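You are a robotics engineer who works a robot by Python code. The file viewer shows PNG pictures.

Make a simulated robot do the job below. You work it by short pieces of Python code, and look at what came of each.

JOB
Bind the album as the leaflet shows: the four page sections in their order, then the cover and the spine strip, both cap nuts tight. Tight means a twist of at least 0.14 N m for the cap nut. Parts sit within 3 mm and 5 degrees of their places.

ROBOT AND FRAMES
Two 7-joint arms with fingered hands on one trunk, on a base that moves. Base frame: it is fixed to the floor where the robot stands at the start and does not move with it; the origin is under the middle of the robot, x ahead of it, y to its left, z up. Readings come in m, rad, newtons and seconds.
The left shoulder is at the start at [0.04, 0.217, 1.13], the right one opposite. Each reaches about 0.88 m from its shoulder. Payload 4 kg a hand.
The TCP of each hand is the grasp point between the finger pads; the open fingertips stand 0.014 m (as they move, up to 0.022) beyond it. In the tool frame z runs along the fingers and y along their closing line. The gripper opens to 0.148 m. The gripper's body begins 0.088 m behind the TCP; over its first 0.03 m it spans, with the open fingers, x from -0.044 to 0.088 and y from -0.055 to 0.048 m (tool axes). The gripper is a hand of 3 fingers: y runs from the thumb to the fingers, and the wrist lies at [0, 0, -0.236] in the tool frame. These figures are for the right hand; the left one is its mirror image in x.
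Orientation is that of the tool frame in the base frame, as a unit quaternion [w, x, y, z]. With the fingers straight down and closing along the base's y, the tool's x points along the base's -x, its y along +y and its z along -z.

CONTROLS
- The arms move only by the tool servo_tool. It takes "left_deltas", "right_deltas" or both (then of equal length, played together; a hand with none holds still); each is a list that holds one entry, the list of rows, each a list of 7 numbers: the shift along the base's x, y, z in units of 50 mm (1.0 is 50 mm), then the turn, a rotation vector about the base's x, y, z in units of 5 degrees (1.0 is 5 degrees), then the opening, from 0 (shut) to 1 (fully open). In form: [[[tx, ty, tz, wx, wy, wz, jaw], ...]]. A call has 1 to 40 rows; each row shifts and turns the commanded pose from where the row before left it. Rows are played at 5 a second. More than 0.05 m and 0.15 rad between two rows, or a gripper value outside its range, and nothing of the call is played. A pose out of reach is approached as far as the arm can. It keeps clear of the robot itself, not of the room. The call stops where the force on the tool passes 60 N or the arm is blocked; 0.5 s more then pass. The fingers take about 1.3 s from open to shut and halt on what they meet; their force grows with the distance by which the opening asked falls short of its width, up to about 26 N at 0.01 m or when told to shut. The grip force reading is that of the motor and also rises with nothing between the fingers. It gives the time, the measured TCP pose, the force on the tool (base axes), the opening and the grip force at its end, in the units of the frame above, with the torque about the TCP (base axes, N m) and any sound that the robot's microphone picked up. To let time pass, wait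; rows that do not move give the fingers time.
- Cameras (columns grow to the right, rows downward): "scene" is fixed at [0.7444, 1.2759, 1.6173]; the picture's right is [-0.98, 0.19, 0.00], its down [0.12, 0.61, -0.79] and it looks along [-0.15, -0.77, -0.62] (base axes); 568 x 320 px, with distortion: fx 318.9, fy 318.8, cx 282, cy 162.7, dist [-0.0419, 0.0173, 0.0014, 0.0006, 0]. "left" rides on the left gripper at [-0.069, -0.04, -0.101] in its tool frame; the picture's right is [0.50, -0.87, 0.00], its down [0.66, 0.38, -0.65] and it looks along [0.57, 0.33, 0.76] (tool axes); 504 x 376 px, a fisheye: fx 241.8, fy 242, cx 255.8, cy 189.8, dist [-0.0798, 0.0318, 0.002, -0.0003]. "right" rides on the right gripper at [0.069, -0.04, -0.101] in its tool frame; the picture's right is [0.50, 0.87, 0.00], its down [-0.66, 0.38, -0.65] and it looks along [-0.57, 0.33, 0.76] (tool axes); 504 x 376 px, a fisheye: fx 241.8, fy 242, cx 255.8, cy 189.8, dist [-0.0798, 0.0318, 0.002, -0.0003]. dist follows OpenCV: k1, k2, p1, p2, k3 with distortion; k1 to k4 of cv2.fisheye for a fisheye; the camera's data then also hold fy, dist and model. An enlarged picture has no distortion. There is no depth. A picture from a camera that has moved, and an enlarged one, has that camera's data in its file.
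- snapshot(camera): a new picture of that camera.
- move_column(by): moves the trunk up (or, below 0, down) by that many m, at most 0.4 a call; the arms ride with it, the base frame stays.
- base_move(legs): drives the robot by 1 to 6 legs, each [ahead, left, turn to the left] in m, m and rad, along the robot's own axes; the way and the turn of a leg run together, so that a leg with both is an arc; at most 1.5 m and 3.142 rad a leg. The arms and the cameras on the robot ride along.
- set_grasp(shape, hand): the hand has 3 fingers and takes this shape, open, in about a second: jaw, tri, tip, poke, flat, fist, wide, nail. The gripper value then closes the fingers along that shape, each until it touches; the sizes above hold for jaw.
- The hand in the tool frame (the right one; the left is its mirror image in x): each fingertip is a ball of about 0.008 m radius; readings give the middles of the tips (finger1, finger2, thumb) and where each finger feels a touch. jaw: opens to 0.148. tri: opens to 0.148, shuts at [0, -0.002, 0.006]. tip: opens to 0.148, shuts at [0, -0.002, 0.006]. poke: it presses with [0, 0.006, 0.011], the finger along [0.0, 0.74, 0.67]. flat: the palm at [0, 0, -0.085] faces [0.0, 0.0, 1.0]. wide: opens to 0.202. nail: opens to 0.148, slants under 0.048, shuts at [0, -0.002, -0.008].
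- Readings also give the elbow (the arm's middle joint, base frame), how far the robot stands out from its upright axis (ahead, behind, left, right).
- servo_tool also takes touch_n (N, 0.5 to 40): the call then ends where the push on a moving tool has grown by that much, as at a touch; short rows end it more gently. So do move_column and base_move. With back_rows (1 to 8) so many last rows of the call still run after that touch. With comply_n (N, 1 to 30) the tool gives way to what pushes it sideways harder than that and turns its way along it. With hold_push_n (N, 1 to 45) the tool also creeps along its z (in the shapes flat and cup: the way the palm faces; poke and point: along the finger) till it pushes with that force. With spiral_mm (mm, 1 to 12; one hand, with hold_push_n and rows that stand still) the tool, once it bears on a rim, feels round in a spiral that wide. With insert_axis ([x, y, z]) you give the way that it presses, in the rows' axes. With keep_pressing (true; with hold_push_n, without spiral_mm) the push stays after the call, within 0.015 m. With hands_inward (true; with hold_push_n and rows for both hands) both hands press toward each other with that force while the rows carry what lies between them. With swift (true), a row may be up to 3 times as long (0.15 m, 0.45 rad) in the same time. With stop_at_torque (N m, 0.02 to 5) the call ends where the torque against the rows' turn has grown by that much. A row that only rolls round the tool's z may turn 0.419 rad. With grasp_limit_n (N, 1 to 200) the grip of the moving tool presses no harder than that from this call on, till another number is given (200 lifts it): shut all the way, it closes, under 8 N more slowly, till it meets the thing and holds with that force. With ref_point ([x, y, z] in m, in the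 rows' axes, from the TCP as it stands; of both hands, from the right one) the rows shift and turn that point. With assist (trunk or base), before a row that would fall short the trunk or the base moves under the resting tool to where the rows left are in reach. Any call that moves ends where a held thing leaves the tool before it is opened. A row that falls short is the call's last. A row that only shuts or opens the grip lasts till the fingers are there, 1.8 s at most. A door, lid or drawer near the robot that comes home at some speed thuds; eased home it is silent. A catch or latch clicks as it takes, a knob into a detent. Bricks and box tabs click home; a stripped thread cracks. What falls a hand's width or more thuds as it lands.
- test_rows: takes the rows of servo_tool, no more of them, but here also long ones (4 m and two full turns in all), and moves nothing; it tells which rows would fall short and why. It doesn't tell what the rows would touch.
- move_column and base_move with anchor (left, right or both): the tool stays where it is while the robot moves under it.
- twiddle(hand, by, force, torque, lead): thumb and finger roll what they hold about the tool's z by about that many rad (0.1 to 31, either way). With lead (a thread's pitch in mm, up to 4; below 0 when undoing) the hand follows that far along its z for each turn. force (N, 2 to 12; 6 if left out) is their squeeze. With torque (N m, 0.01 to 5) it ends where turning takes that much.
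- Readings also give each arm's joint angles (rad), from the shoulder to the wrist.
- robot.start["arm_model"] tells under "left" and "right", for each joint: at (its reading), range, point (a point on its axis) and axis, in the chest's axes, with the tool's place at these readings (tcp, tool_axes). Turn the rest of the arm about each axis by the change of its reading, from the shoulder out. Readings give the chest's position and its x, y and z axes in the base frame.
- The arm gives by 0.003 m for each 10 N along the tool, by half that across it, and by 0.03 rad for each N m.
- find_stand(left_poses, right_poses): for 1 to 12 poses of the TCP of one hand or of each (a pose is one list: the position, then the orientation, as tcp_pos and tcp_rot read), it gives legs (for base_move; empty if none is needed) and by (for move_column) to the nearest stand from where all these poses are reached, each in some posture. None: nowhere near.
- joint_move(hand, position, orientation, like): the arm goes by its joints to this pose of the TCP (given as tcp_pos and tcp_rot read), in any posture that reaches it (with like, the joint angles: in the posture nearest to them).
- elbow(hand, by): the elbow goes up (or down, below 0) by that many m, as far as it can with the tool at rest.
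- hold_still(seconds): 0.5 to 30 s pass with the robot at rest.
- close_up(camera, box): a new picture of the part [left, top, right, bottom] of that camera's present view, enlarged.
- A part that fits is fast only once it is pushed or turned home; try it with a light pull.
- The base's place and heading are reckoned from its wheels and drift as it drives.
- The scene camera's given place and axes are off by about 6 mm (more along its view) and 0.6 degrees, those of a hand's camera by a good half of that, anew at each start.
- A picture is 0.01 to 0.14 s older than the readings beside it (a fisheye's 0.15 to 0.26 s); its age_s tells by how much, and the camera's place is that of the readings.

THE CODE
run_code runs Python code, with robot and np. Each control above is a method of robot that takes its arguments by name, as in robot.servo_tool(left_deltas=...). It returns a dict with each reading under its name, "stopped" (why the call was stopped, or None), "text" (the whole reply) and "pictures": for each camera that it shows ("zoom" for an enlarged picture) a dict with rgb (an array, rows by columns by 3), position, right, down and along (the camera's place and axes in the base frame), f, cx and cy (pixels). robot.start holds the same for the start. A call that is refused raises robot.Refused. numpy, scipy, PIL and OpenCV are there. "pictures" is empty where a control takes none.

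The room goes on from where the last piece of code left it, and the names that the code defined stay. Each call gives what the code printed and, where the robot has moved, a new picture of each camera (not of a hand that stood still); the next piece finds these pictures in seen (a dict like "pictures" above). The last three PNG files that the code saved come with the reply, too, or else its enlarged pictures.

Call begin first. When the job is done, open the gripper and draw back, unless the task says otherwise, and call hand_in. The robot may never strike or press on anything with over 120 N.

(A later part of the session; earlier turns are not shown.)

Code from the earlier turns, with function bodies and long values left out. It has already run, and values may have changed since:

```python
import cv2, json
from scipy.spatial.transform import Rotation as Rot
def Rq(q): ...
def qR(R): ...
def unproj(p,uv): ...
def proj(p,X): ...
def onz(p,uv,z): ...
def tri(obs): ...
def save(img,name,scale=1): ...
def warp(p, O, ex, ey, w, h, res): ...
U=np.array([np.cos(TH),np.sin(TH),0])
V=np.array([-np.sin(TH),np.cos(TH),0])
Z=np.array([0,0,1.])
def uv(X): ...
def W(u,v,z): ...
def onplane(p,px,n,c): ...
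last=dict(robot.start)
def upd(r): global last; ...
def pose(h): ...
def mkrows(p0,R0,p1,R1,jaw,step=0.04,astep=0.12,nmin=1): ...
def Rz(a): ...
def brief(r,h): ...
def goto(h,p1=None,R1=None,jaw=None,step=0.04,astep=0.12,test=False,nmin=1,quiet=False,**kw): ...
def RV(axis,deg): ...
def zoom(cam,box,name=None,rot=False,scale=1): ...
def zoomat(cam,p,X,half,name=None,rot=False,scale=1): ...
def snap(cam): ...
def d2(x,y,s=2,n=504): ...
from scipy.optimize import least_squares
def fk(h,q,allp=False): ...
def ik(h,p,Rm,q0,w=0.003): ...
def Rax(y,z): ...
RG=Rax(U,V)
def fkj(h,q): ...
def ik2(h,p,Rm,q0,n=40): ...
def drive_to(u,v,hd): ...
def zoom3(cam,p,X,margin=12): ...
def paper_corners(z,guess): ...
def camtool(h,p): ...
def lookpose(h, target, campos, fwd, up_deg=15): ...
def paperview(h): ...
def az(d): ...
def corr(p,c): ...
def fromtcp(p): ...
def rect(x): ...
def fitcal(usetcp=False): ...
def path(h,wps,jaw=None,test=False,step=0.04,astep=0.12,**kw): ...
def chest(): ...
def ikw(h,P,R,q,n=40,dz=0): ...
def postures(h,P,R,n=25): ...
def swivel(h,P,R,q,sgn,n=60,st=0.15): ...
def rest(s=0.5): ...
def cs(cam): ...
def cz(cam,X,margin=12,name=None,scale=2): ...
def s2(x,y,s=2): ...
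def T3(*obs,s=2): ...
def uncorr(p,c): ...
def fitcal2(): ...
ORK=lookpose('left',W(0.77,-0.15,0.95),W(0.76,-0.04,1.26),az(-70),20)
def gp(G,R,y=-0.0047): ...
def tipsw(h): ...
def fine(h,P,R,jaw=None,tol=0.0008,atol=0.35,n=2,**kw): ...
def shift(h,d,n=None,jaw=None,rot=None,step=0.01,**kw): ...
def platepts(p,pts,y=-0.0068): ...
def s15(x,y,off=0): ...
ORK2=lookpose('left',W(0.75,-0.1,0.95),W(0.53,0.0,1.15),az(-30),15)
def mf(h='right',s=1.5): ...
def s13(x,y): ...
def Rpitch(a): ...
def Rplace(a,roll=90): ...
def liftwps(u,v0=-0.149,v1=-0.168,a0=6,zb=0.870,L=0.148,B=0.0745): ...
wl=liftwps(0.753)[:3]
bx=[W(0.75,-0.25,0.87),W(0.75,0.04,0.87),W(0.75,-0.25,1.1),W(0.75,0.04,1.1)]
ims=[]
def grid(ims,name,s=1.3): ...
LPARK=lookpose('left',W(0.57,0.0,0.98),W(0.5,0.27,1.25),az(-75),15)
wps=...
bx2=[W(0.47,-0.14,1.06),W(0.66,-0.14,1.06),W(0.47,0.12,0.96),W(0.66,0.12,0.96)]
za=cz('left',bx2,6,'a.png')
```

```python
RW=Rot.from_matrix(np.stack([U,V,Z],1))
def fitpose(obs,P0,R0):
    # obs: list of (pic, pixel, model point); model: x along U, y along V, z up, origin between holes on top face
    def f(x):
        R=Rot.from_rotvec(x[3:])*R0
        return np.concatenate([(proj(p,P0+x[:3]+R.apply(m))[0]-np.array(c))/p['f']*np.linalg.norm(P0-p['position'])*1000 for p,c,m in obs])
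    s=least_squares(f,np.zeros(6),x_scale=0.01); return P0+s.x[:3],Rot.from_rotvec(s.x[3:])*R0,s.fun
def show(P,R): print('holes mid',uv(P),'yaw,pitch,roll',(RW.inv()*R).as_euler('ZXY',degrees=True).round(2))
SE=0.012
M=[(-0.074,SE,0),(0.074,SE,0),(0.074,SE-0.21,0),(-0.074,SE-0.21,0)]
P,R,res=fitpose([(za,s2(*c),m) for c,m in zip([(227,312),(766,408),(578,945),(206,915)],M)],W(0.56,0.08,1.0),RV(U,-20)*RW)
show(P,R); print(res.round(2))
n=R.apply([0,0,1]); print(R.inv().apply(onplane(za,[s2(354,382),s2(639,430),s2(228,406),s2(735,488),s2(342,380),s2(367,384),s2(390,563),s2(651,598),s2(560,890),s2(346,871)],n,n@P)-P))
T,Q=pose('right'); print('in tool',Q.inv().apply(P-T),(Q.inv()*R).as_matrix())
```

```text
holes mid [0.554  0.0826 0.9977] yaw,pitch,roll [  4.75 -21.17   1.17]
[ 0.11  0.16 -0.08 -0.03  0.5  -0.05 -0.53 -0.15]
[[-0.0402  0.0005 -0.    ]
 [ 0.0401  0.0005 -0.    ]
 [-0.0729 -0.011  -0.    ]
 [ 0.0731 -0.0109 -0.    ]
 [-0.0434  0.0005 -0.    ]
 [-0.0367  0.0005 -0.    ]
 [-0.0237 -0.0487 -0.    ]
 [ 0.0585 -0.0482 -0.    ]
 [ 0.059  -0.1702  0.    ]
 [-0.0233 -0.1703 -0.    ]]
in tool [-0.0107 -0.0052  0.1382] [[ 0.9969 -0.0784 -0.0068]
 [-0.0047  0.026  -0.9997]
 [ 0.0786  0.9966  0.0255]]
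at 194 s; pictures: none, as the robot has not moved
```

```python
def setgrip(P,R):
    global GP,GR
    T,Q=pose('right'); GP=Q.inv().apply(P-T); GR=Q.inv()*R
setgrip(P,R)
def hand4(P,R):
    Q=R*GR.inv(); return np.array(P)-Q.apply(GP),Q
POST=np.array([W(0.5252,0.1676,0.9037),W(0.6053,0.1682,0.9037)]); 
def plateR(pitch): 
    d=POST[1]-POST[0]; yaw=np.degrees(np.arctan2(d@V,d@U)); return Rz(yaw)*RV(U,-pitch)*RW
OBS=lookpose('left',POST.mean(0),W(0.565,0.175,1.165),az(-80),25)
tw=[hand4(POST.mean(0)+W(0,-0.04,0.06),plateR(10)),hand4(POST.mean(0)+W(0,0,0.02),plateR(8))]
path('right',tw,test=True)
r=path('right',tw,step=0.01,astep=0.04,touch_n=5)
r=path('left',[OBS]); rest(1)
bxp=[W(0.485,0.14,0.92),W(0.645,0.19,0.92)]
za=cz('left',bxp,3,'a.png')
zb=cz('left',[W(0.485,-0.04,0.95),W(0.645,-0.04,0.95)]+bxp,3,'b.png')
zr=cz('right',[W(0.49,0.17,0.86),W(0.64,0.17,0.86),W(0.49,0.17,0.93),W(0.64,0.17,0.93)],3,'c.png')
```

```text
2 every row is in reach
right fingertips at the last pose, as now bent (base frame): [[0.512, 0.257, 0.931], [0.502, 0.254, 0.931], [0.506, 0.257, 0.947]]
right t 200.2 stop: None uvz [0.5646 0.0307 0.9329] F [0.0, 0.7, -1.8] T [-0.06, -0.03, -0.01] w 0.0075 g 25.8
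   q [0.663, 0.534, -1.182, 2.007, -2.599, 0.332, 0.101] elbow [ 0.5179 -0.4805  0.9402]
left t 202.8 stop: None uvz [0.5766 0.118  1.0477] F [-0.1, 0.5, 0.1] T [0.03, 0.0, -0.01] w 0.1457 g 0.0
   q [1.855, 0.527, -1.686, 1.799, -2.224, 2.21, 0.852] elbow [0.3915 0.2699 1.2786]
   off by [ 0.0046 -0.005  -0.0007] 0.2 deg
at 204 s; pictures: scene, right, left, a.png, b.png, c.png
```

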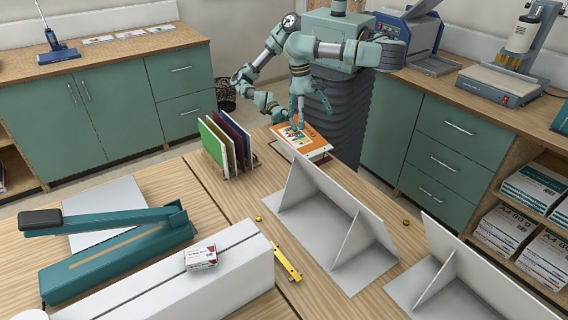

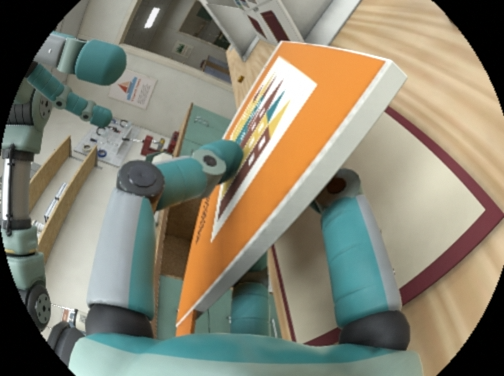

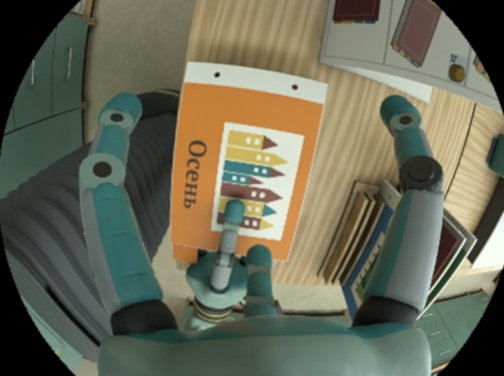

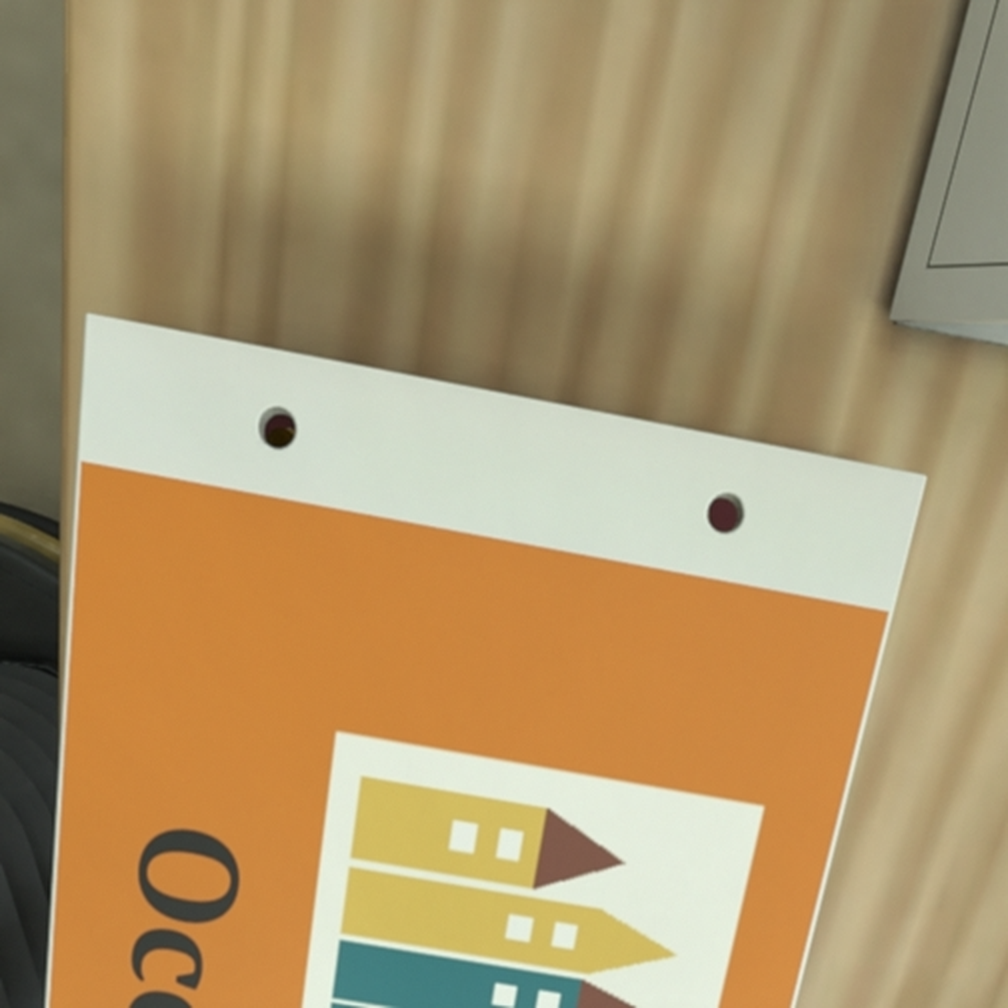

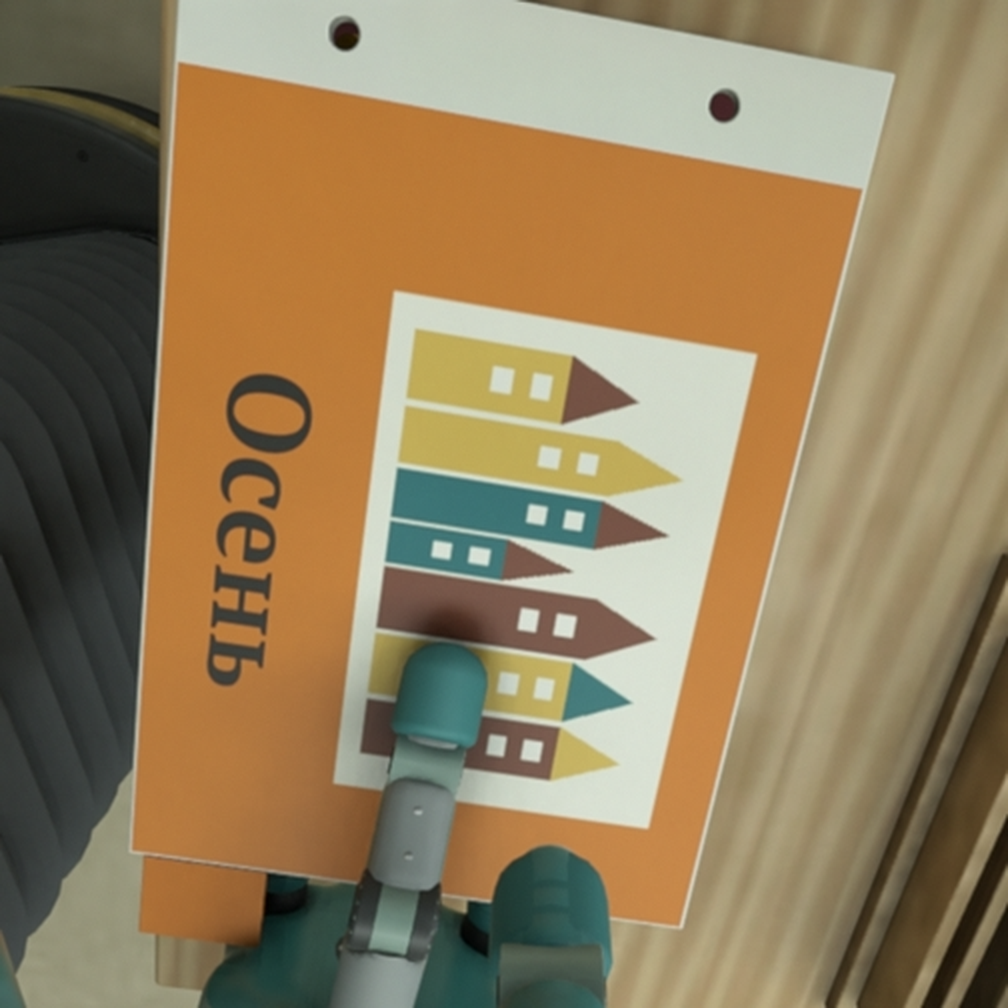

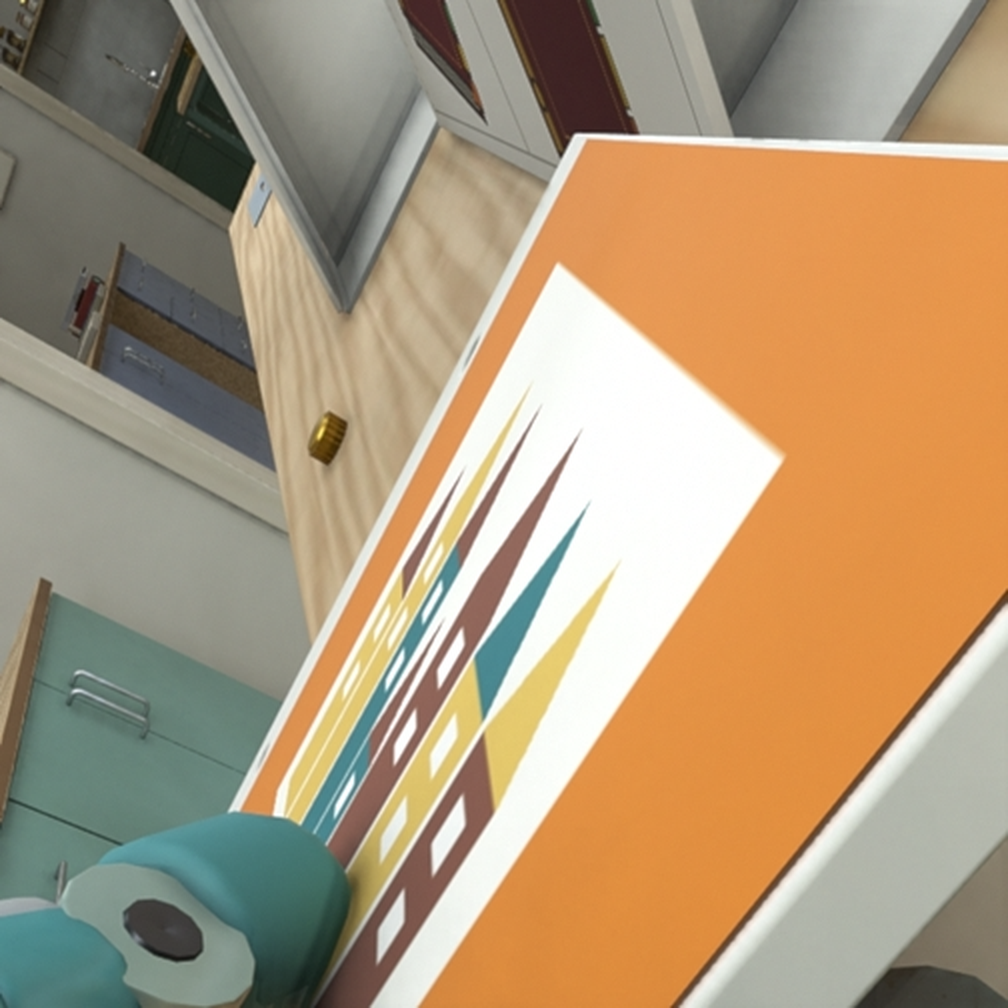

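```python
SE=0.0118
M=[(-0.074,SE,0),(0.074,SE,0),(0.074,SE-0.21,0),(-0.074,SE-0.21,0)]; HO=[(-0.04,0,0),(0.04,0,0)]
obs=[(za,s2(*c),m) for c,m in zip([(87,313),(927,477),(278,427.5),(725.5,513)],M[:2]+HO)]+[(zb,s2(*c),m) for c,m in zip([(683,929),(131,853)],M[2:])]
P,R,res=fitpose(obs,POST.mean(0)+0.02*Z,plateR(8)); show(P,R); print(res.round(2))
T,Q=pose('right'); print(GP,Q.inv().apply(P-T)); setgrip(P,R)
r=shift('right',W(0,-0.025,-0.005),step=0.008,touch_n=3); rest(1)
za=cz('left',[W(0.485,0.12,0.92),W(0.645,0.19,0.92),W(0.485,0.19,0.92)],3,'a.png')
zb=cz('left',[W(0.485,-0.06,0.95),W(0.645,-0.06,0.95),W(0.485,0.16,0.92),W(0.645,0.16,0.92)],3,'b.png')
```

```text
holes mid [0.5648 0.1695 0.9206] yaw,pitch,roll [ 0.46 -8.78 -0.37]
[-0.21  0.27  0.15 -0.02  0.04  0.24  0.13  0.08  0.74 -0.3  -0.85 -0.43]
[-0.0107 -0.0052  0.1382] [-0.01   -0.0046  0.1395]
right t 205.5 stop: None uvz [0.5664 0.0043 0.9281] F [0.0, 0.2, -0.9] T [-0.04, -0.04, -0.01] w 0.0075 g 26.1
    right_touch: [-, -, [0.0002, -0.0076, 0.0054]]
at 206 s; pictures: scene, right, a.png, b.png
```

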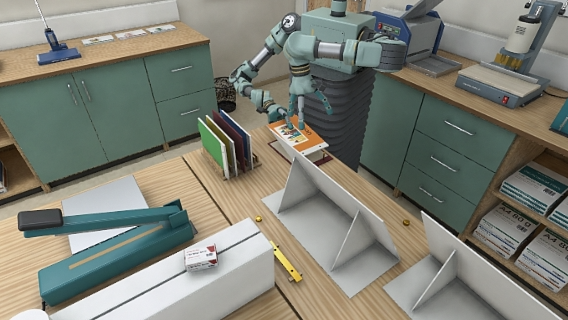

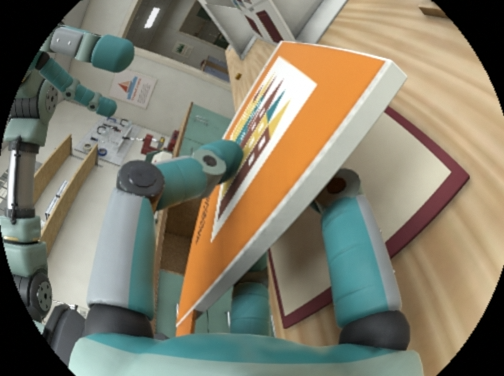

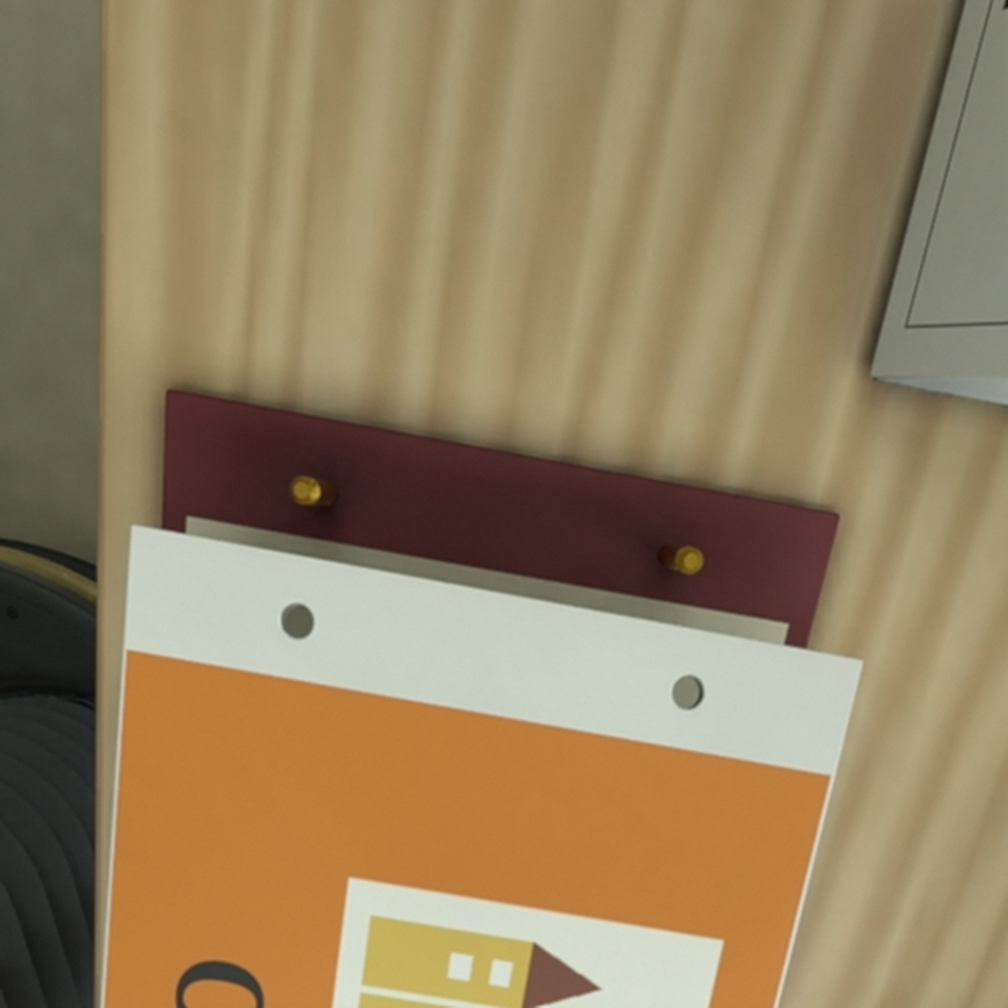

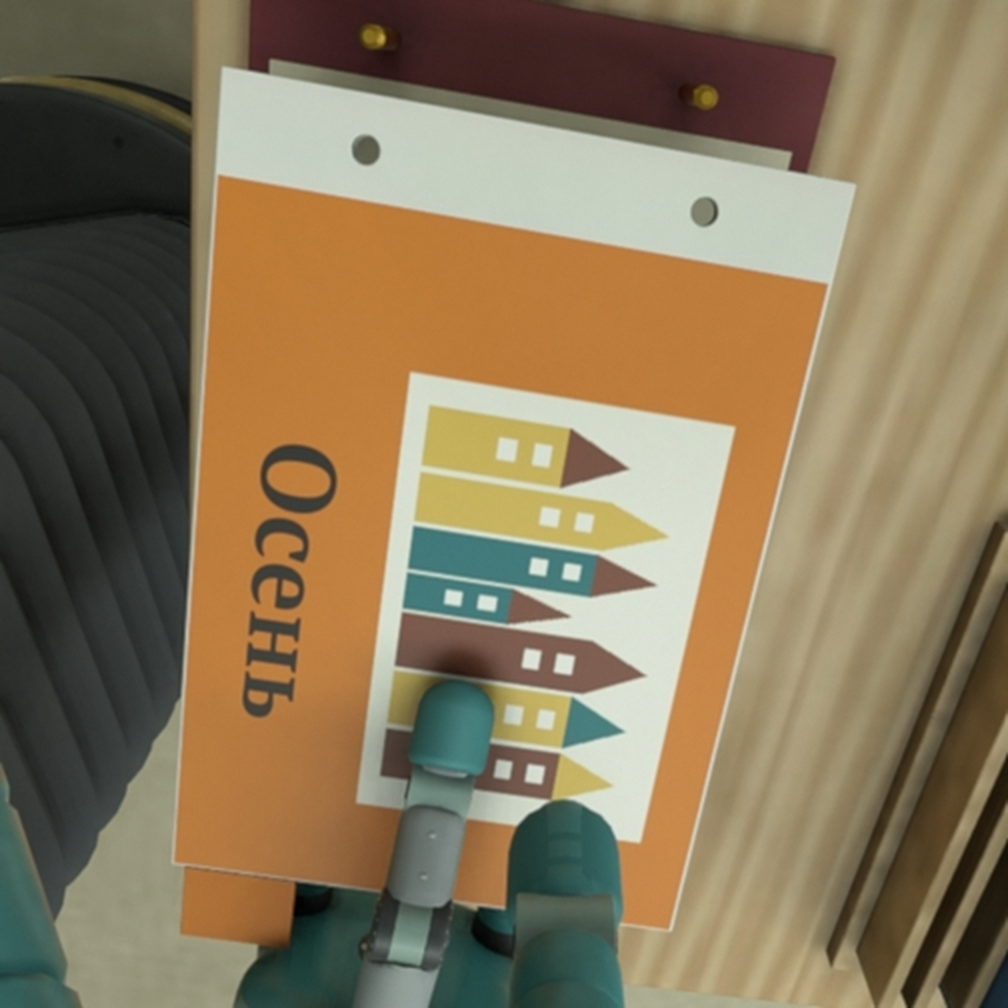

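```python
def postsfrom(p,c0,c1):
    X=onz(p,[s2(*c0),s2(*c1)],0.9037); d=np.linalg.norm(X[1]-X[0]); zz=p['position'][2]-(p['position'][2]-0.9037)*0.08/d
    X=onz(p,[s2(*c0),s2(*c1)],zz); print('posts',uv(X).round(4).tolist()); return X
def offs(P,R,X,t=0.006):
    mid=P+R.apply([0,0,-t*0.6]); d=X[1]-X[0]; ex=R.apply([1,0,0])
    yaw=np.degrees(np.arctan2(d@V,d@U)-np.arctan2(ex@V,ex@U)); roll=np.degrees(np.arcsin(ex[2]))
    gap=(P+R.apply([0,0,-t]))[2]-X.mean(0)[2]
    o=X.mean(0)-mid; o[2]=0; print('need',(1000*uv(o)).round(1),'yaw',round(yaw,2),'far side high by',round(roll,2),'gap mm',round(gap*1000,1)); return o,yaw,roll,gap
def corrmove(o,yaw,roll,P,dz=0,h='right',**kw):
    T,Q=pose(h); rot=Rz(yaw)*RV(V,roll); d=o+dz*Z+(rot.apply(T-P)-(T-P))
    return shift(h,d,rot=rot,n=max(2,int(np.ceil(np.linalg.norm(d)/0.005))),**kw)
X=postsfrom(za,(304.5,490),(690.5,560.5))
obs=[(za,s2(*c),m) for c,m in zip([(131,524),(863,660),(297,621),(688.5,692.5)],M[:2]+HO)]+[(zb,s2(*c),m) for c,m in zip([(672,931),(173,863)],M[2:])]
P,R,res=fitpose(obs,POST.mean(0)+0.02*Z,plateR(8)); show(P,R); print(res.round(2))
o,yaw,roll,gap=offs(P,R,X)
r=corrmove(o,yaw,roll,P,dz=0.002-gap,touch_n=2); rest(1)
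bxh=[W(0.505,0.155,0.91),W(0.625,0.185,0.91),W(0.505,0.185,0.91),W(0.625,0.155,0.91)]
zc_=cz('left',bxh,2,'a.png'); print((proj(zc_,X)+0.5)*2-0.5)
```

```text
posts [[0.5226, 0.1671, 0.9007], [0.6026, 0.1682, 0.9007]]
holes mid [0.5659 0.1441 0.9158] yaw,pitch,roll [ 0.44 -8.68 -0.57]
[-0.11  0.3   0.18  0.18  0.08  0.03 -0.11 -0.12  0.62 -0.18 -0.64 -0.31]
need [-3.3 24.1  0. ] yaw 0.28 far side high by 0.57 gap mm 9.2
right t 208.2 stop: None uvz [0.5641 0.0284 0.9235] F [-0.2, -0.5, -1.0] T [-0.03, -0.03, 0.0] w 0.0075 g 26.0
    right_touch: [-, -, [0.0004, -0.008, 0.0046]]
[[199.1257 478.8257]
 [761.4674 581.5624]]
at 209 s; pictures: scene, right, a.png
```

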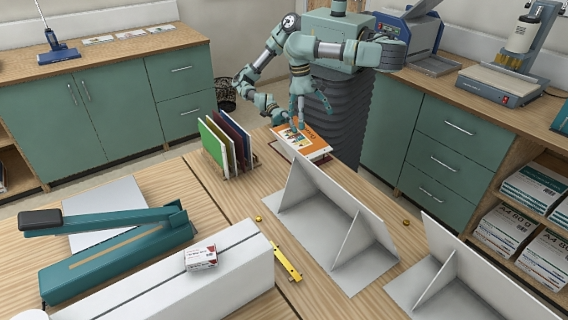

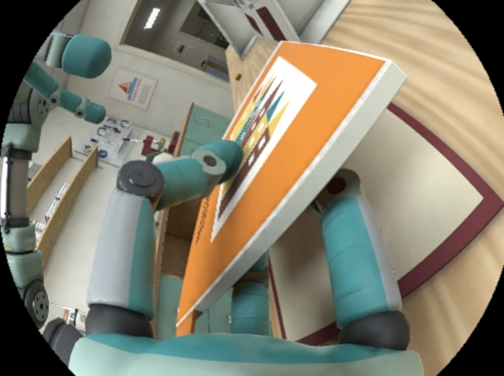

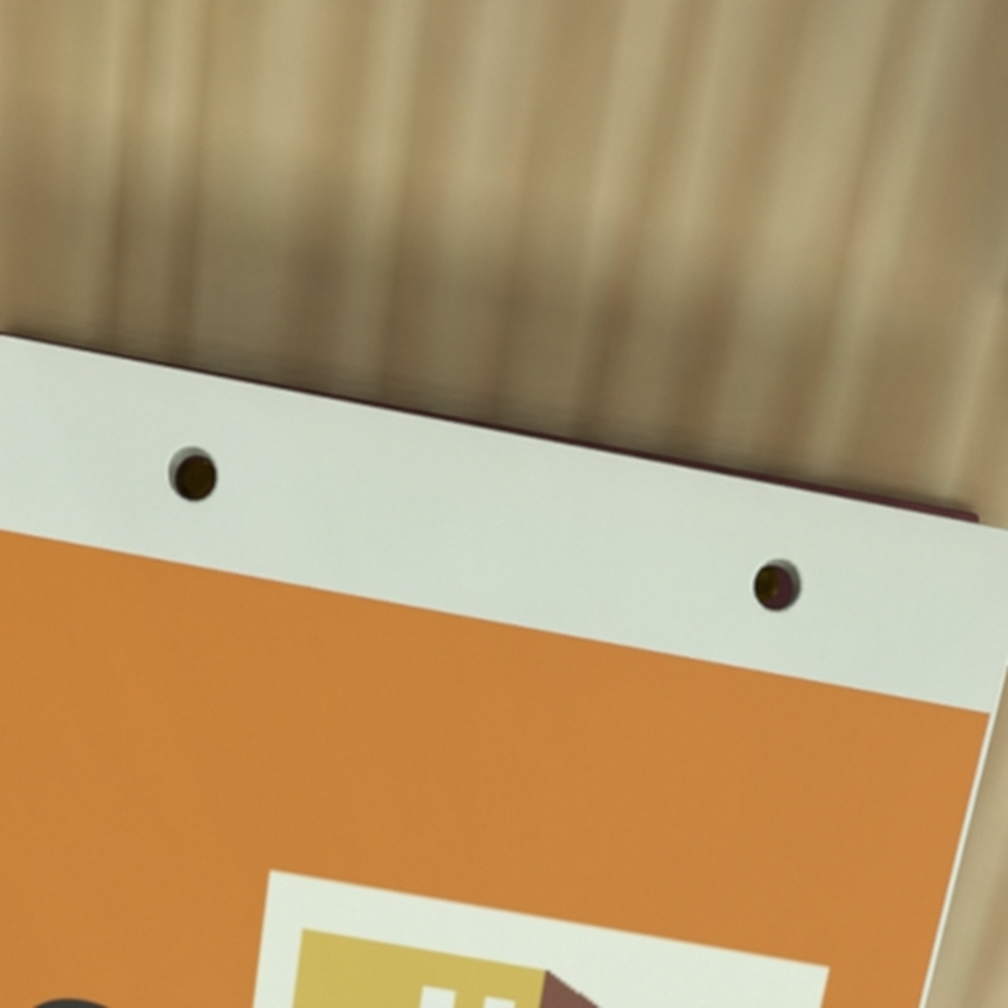

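```python
def bright(z,pts,name,half=28,g=0.55,s=8):
    cr=[]
    for c in proj(z,pts):
        M_=np.array([[s,0,-(c[0]-half)*s],[0,s,-(c[1]-half)*s]],float)
        im=cv2.warpAffine(z['rgb'],M_,(2*half*s,2*half*s),flags=cv2.INTER_CUBIC).astype(float)/255
        cr.append(255*im**g)
    save(np.hstack(cr),name)
bright(zc_,X,'a.png')
r=shift('right',W(-0.0007,0.0003,-0.003),n=3,touch_n=2); print(mf())
z=cz('left',bxh,2); bright(z,X,'b.png')
r=shift('right',W(0,0,-0.007),n=5,touch_n=2); print(mf(),last['right_wrist_torque'])
z=cz('left',bxh,2); bright(z,X,'c.png')
```

```text
right t 210.2 stop: None uvz [0.5625 0.029  0.9193] F [-0.4, 0.2, -1.1] T [-0.05, -0.04, 0.01] w 0.0075 g 26.1
    right_touch: [-, -, [0.0006, -0.0081, 0.0047]]
[ 0.0001  0.0762 -1.65  ]
right t 213.1 stop: None uvz [0.5625 0.0295 0.9129] F [-0.6, -0.2, -1.2] T [-0.05, 0.01, 0.0] w 0.0075 g 26.2
    right_touch: [-, -, [-0.0001, -0.0086, 0.0051]]
[-0.0148 -0.2114 -1.31  ] [-0.08, -0.04, 0.03]
at 215 s; pictures: scene, right, a.png, b.png, c.png
```

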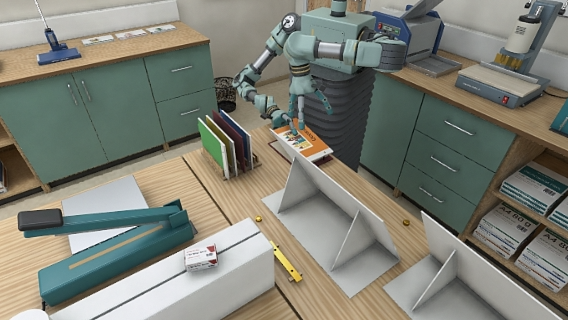

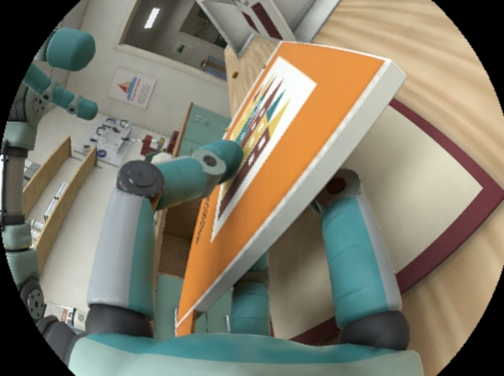

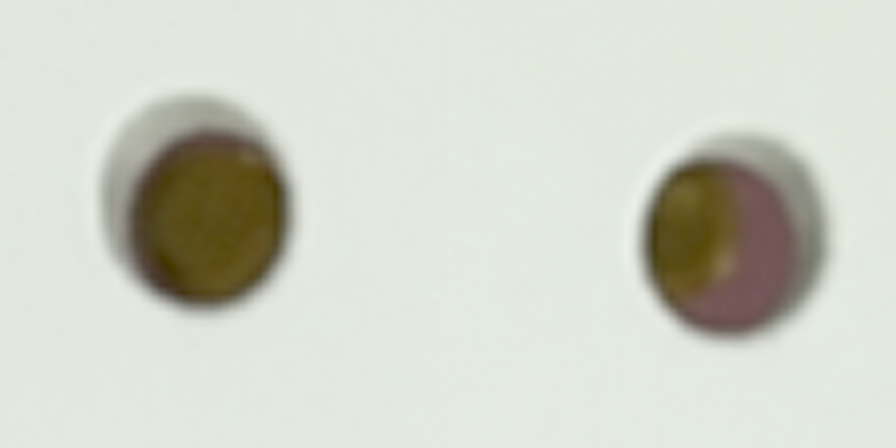

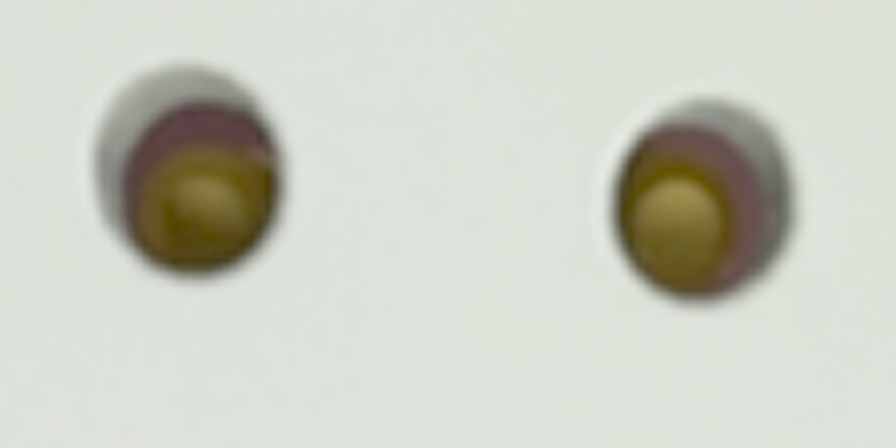

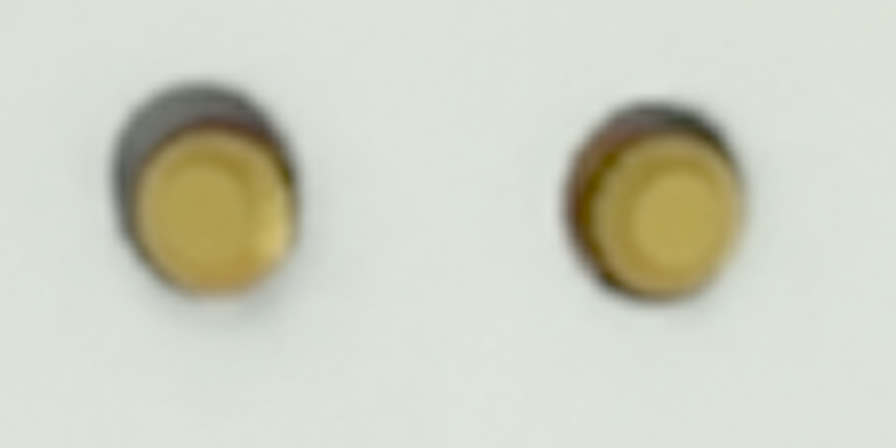

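```python
r=shift('right',W(0,-0.0004,-0.007),n=5,touch_n=2); print(mf())
r=shift('right',[0,0,0],n=4,jaw=0.2); print(mf(),uv(tipsw('right')))
bxa=[W(0.48,-0.08,0.87),W(0.65,-0.08,0.87),W(0.48,0.19,0.87),W(0.65,0.19,0.87)]
z1=cz('left',bxa,3); s1=cz('scene',bxa,8,'b.png')
r=shift('right',W(0,-0.015,-0.001),n=4,touch_n=3); print(mf())
z2=cz('left',bxa,3); save(np.hstack([z1['rgb'],z2['rgb']]),'a.png',1.5)
```

```text
right t 216.0 stop: None uvz [0.5622 0.029  0.906 ] F [0.6, -1.2, -1.8] T [-0.06, -0.01, 0.01] w 0.0075 g 26.2
    right_touch: [-, -, [-0.0008, -0.0077, 0.0047]]
[ 0.2945 -0.5297 -1.33  ]
right t 219.7 stop: None uvz [0.562  0.029  0.9058] F [-0.3, -0.1, -0.9] T [-0.01, 0.02, 0.0] w 0.0291 g 0.0
    right_touch: [[0.0192, 0.0043, 0.007], [-0.0192, 0.0051, 0.0065], -]
[-0.3563 -0.2712 -1.67  ] [[0.5825 0.0325 0.8936]
 [0.5429 0.0342 0.895 ]
 [0.5621 0.0382 0.9286]]
right t 222.5 stop: None uvz [0.5634 0.0146 0.9038] F [-0.4, -0.1, -1.1] T [-0.05, 0.0, 0.02] w 0.0306 g 0.0
    right_touch: [[0.0201, 0.0033, 0.0069], [-0.0202, 0.004, 0.0061], -]
[ 0.0088 -0.2324 -0.81  ]
at 224 s; pictures: scene, right, b.png, a.png
```

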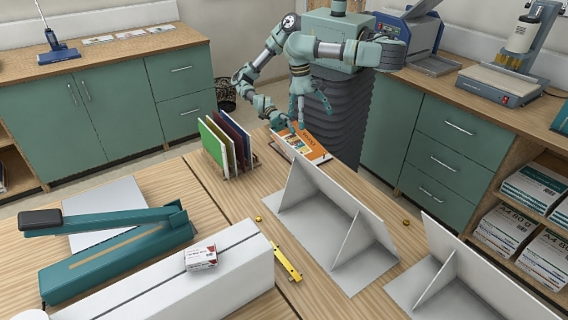

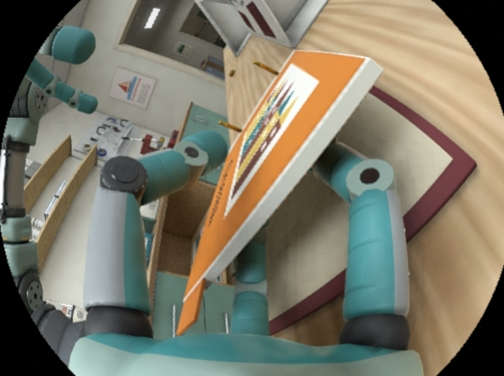

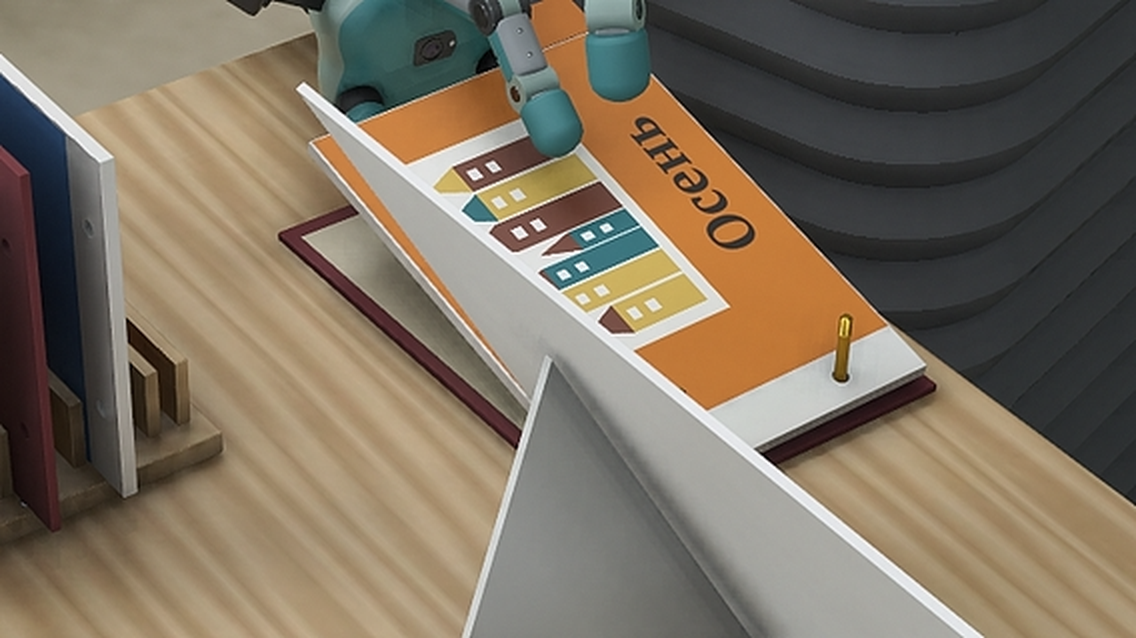

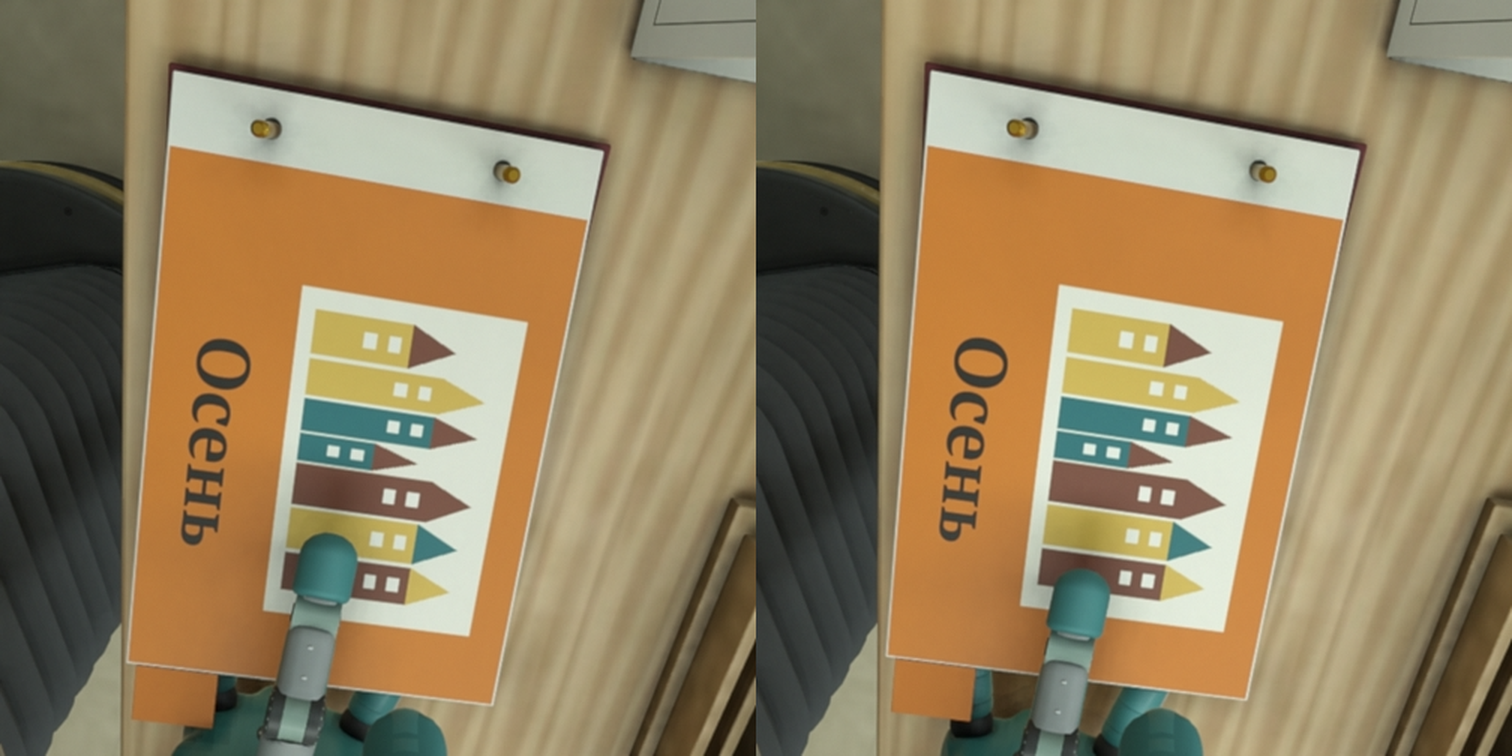

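```python
def fingerpose(F,R): return np.array(F)-R.apply([0,0.0115,0.006]),R
def release2(zs,vedge,yawfix=None):
    T,Q=pose('right'); F=uv(T+Q.apply([0,0.0115,0.006])); cur=np.degrees(np.arcsin(-Q.apply([0,0,1])[2]))
    Q2=RV(U,-(20-cur))*Q
    w=[fingerpose(W(F[0],vedge+0.015,zs+0.0155),Q2)]
    r=path('right',w,step=0.005,astep=0.03,touch_n=3)
    if r['stopped']: return r
    print(mf(),uv(tipsw('right')))
    return shift('right',W(0,-0.035,-0.001),n=10,touch_n=3)
r=release2(0.865,-0.028)
if not r['stopped']: r=shift('right',W(0,-0.05,0.01),n=5,touch_n=3)
rest(); z2=cz('left',bxa,3,'a.png'); s1=cz('scene',bxa,8,'b.png')
```

```text
right t 226.1 stop: None uvz [ 0.5621 -0.0148  0.895 ] F [0.0, 0.3, -1.5] T [-0.01, 0.01, -0.02] w 0.0307 g 0.1
   q [0.67, 0.632, -1.183, 2.101, -2.581, 0.581, -0.005] elbow [ 0.5184 -0.5143  0.9541]
[ 0.0407 -0.0066 -0.67  ] [[ 0.5822 -0.0134  0.8835]
 [ 0.5423 -0.0111  0.8822]
 [ 0.5622 -0.0011  0.9153]]
right t 230.0 stop: None uvz [ 0.5614 -0.0498  0.8938] F [0.2, 0.9, 0.0] T [-0.02, 0.06, 0.01] w 0.0302 g 0.1
right t 232.7 stop: None uvz [ 0.5633 -0.1016  0.9043] F [-0.3, 0.0, 0.8] T [0.02, -0.02, 0.01] w 0.0302 g 0.1
at 233 s; pictures: scene, right, a.png, b.png
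```

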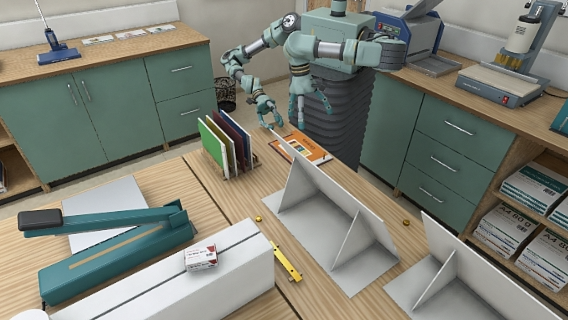

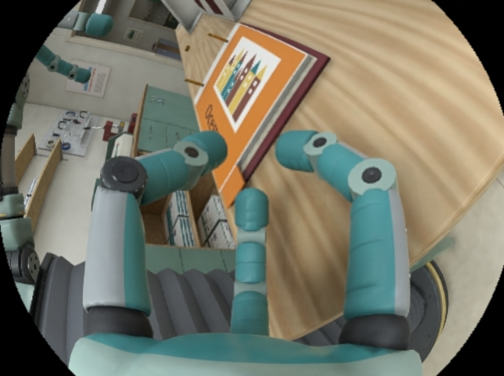

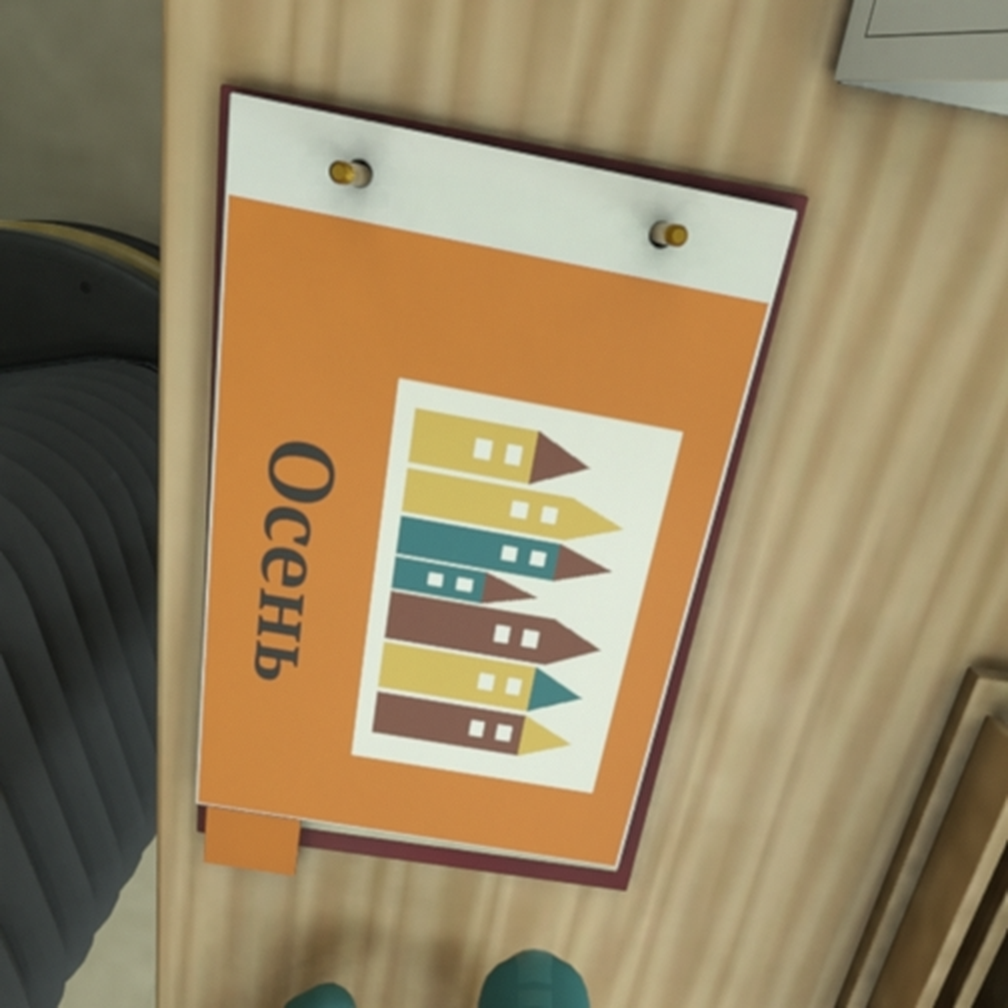

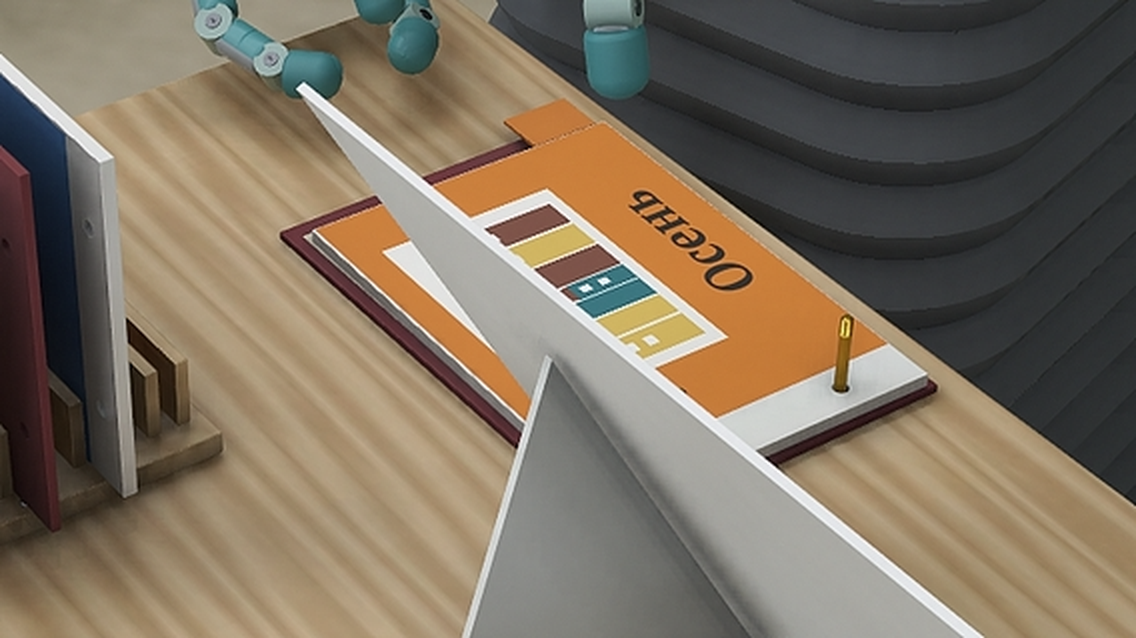

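```python
ORK3=(W(0.72,-0.06,1.165),ORK[1])
r=path('left',[(W(0.6,0.08,1.16),OBS[1]),ORK3])
wps=[(W(0.6,-0.2,0.96),Rplace(10,70)),(W(0.72,-0.23,0.97),Rplace(0,20)),(gp(W(0.8467,-0.21,0.925),RG,-0.004),RG)]
path('right',wps,test=True)
r=path('right',wps,jaw=0.125,step=0.025,astep=0.1)
fine('right',gp(W(0.8467,-0.185,0.925),RG,-0.004),RG); print(uv(tipsw('right')))
bxy=[W(0.81,-0.2,0.925),W(0.89,-0.2,0.925),W(0.81,-0.13,0.90),W(0.89,-0.13,1.02)]
za=cz('left',bxy,5,'a.png'); zb=cz('right',[W(0.81,-0.17,0.9),W(0.89,-0.16,0.98),W(0.81,-0.15,0.98),W(0.88,-0.13,0.9)],5,'b.png')
```

```text
left t 235.8 stop: None uvz [ 0.7219 -0.0597  1.1639] F [0.1, -0.2, -0.8] T [0.0, 0.02, -0.01] w 0.1457 g 0.1
   q [1.988, -0.232, -1.801, 0.438, -1.997, 2.417, 0.332] elbow [0.4807 0.0142 1.3251]
7 every row is in reach
right fingertips at the last pose, as now bent (base frame): [[0.873, 0.149, 0.945], [0.873, 0.149, 0.905], [0.842, 0.136, 0.925]]
right t 240.5 stop: None uvz [ 0.8515 -0.2167  0.9225] F [0.5, 0.6, -1.0] T [-0.01, 0.01, 0.0] w 0.0181 g 0.0
   q [1.169, 0.572, -1.833, 0.48, -2.257, -1.689, -0.019] elbow [ 0.6011 -0.4688  1.0622]
right at [ 0.8509 -0.1917  0.9247] err mm [ 0.2 -0.7 -0.3] deg [-0.18 -0.02 -0.16] F [1.2, 0.3, 0.0]
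[[ 0.8592 -0.185   0.9401]
 [ 0.8585 -0.1862  0.91  ]
 [ 0.8336 -0.1856  0.9253]]
at 243 s; pictures: scene, right, left, a.png, b.png
```

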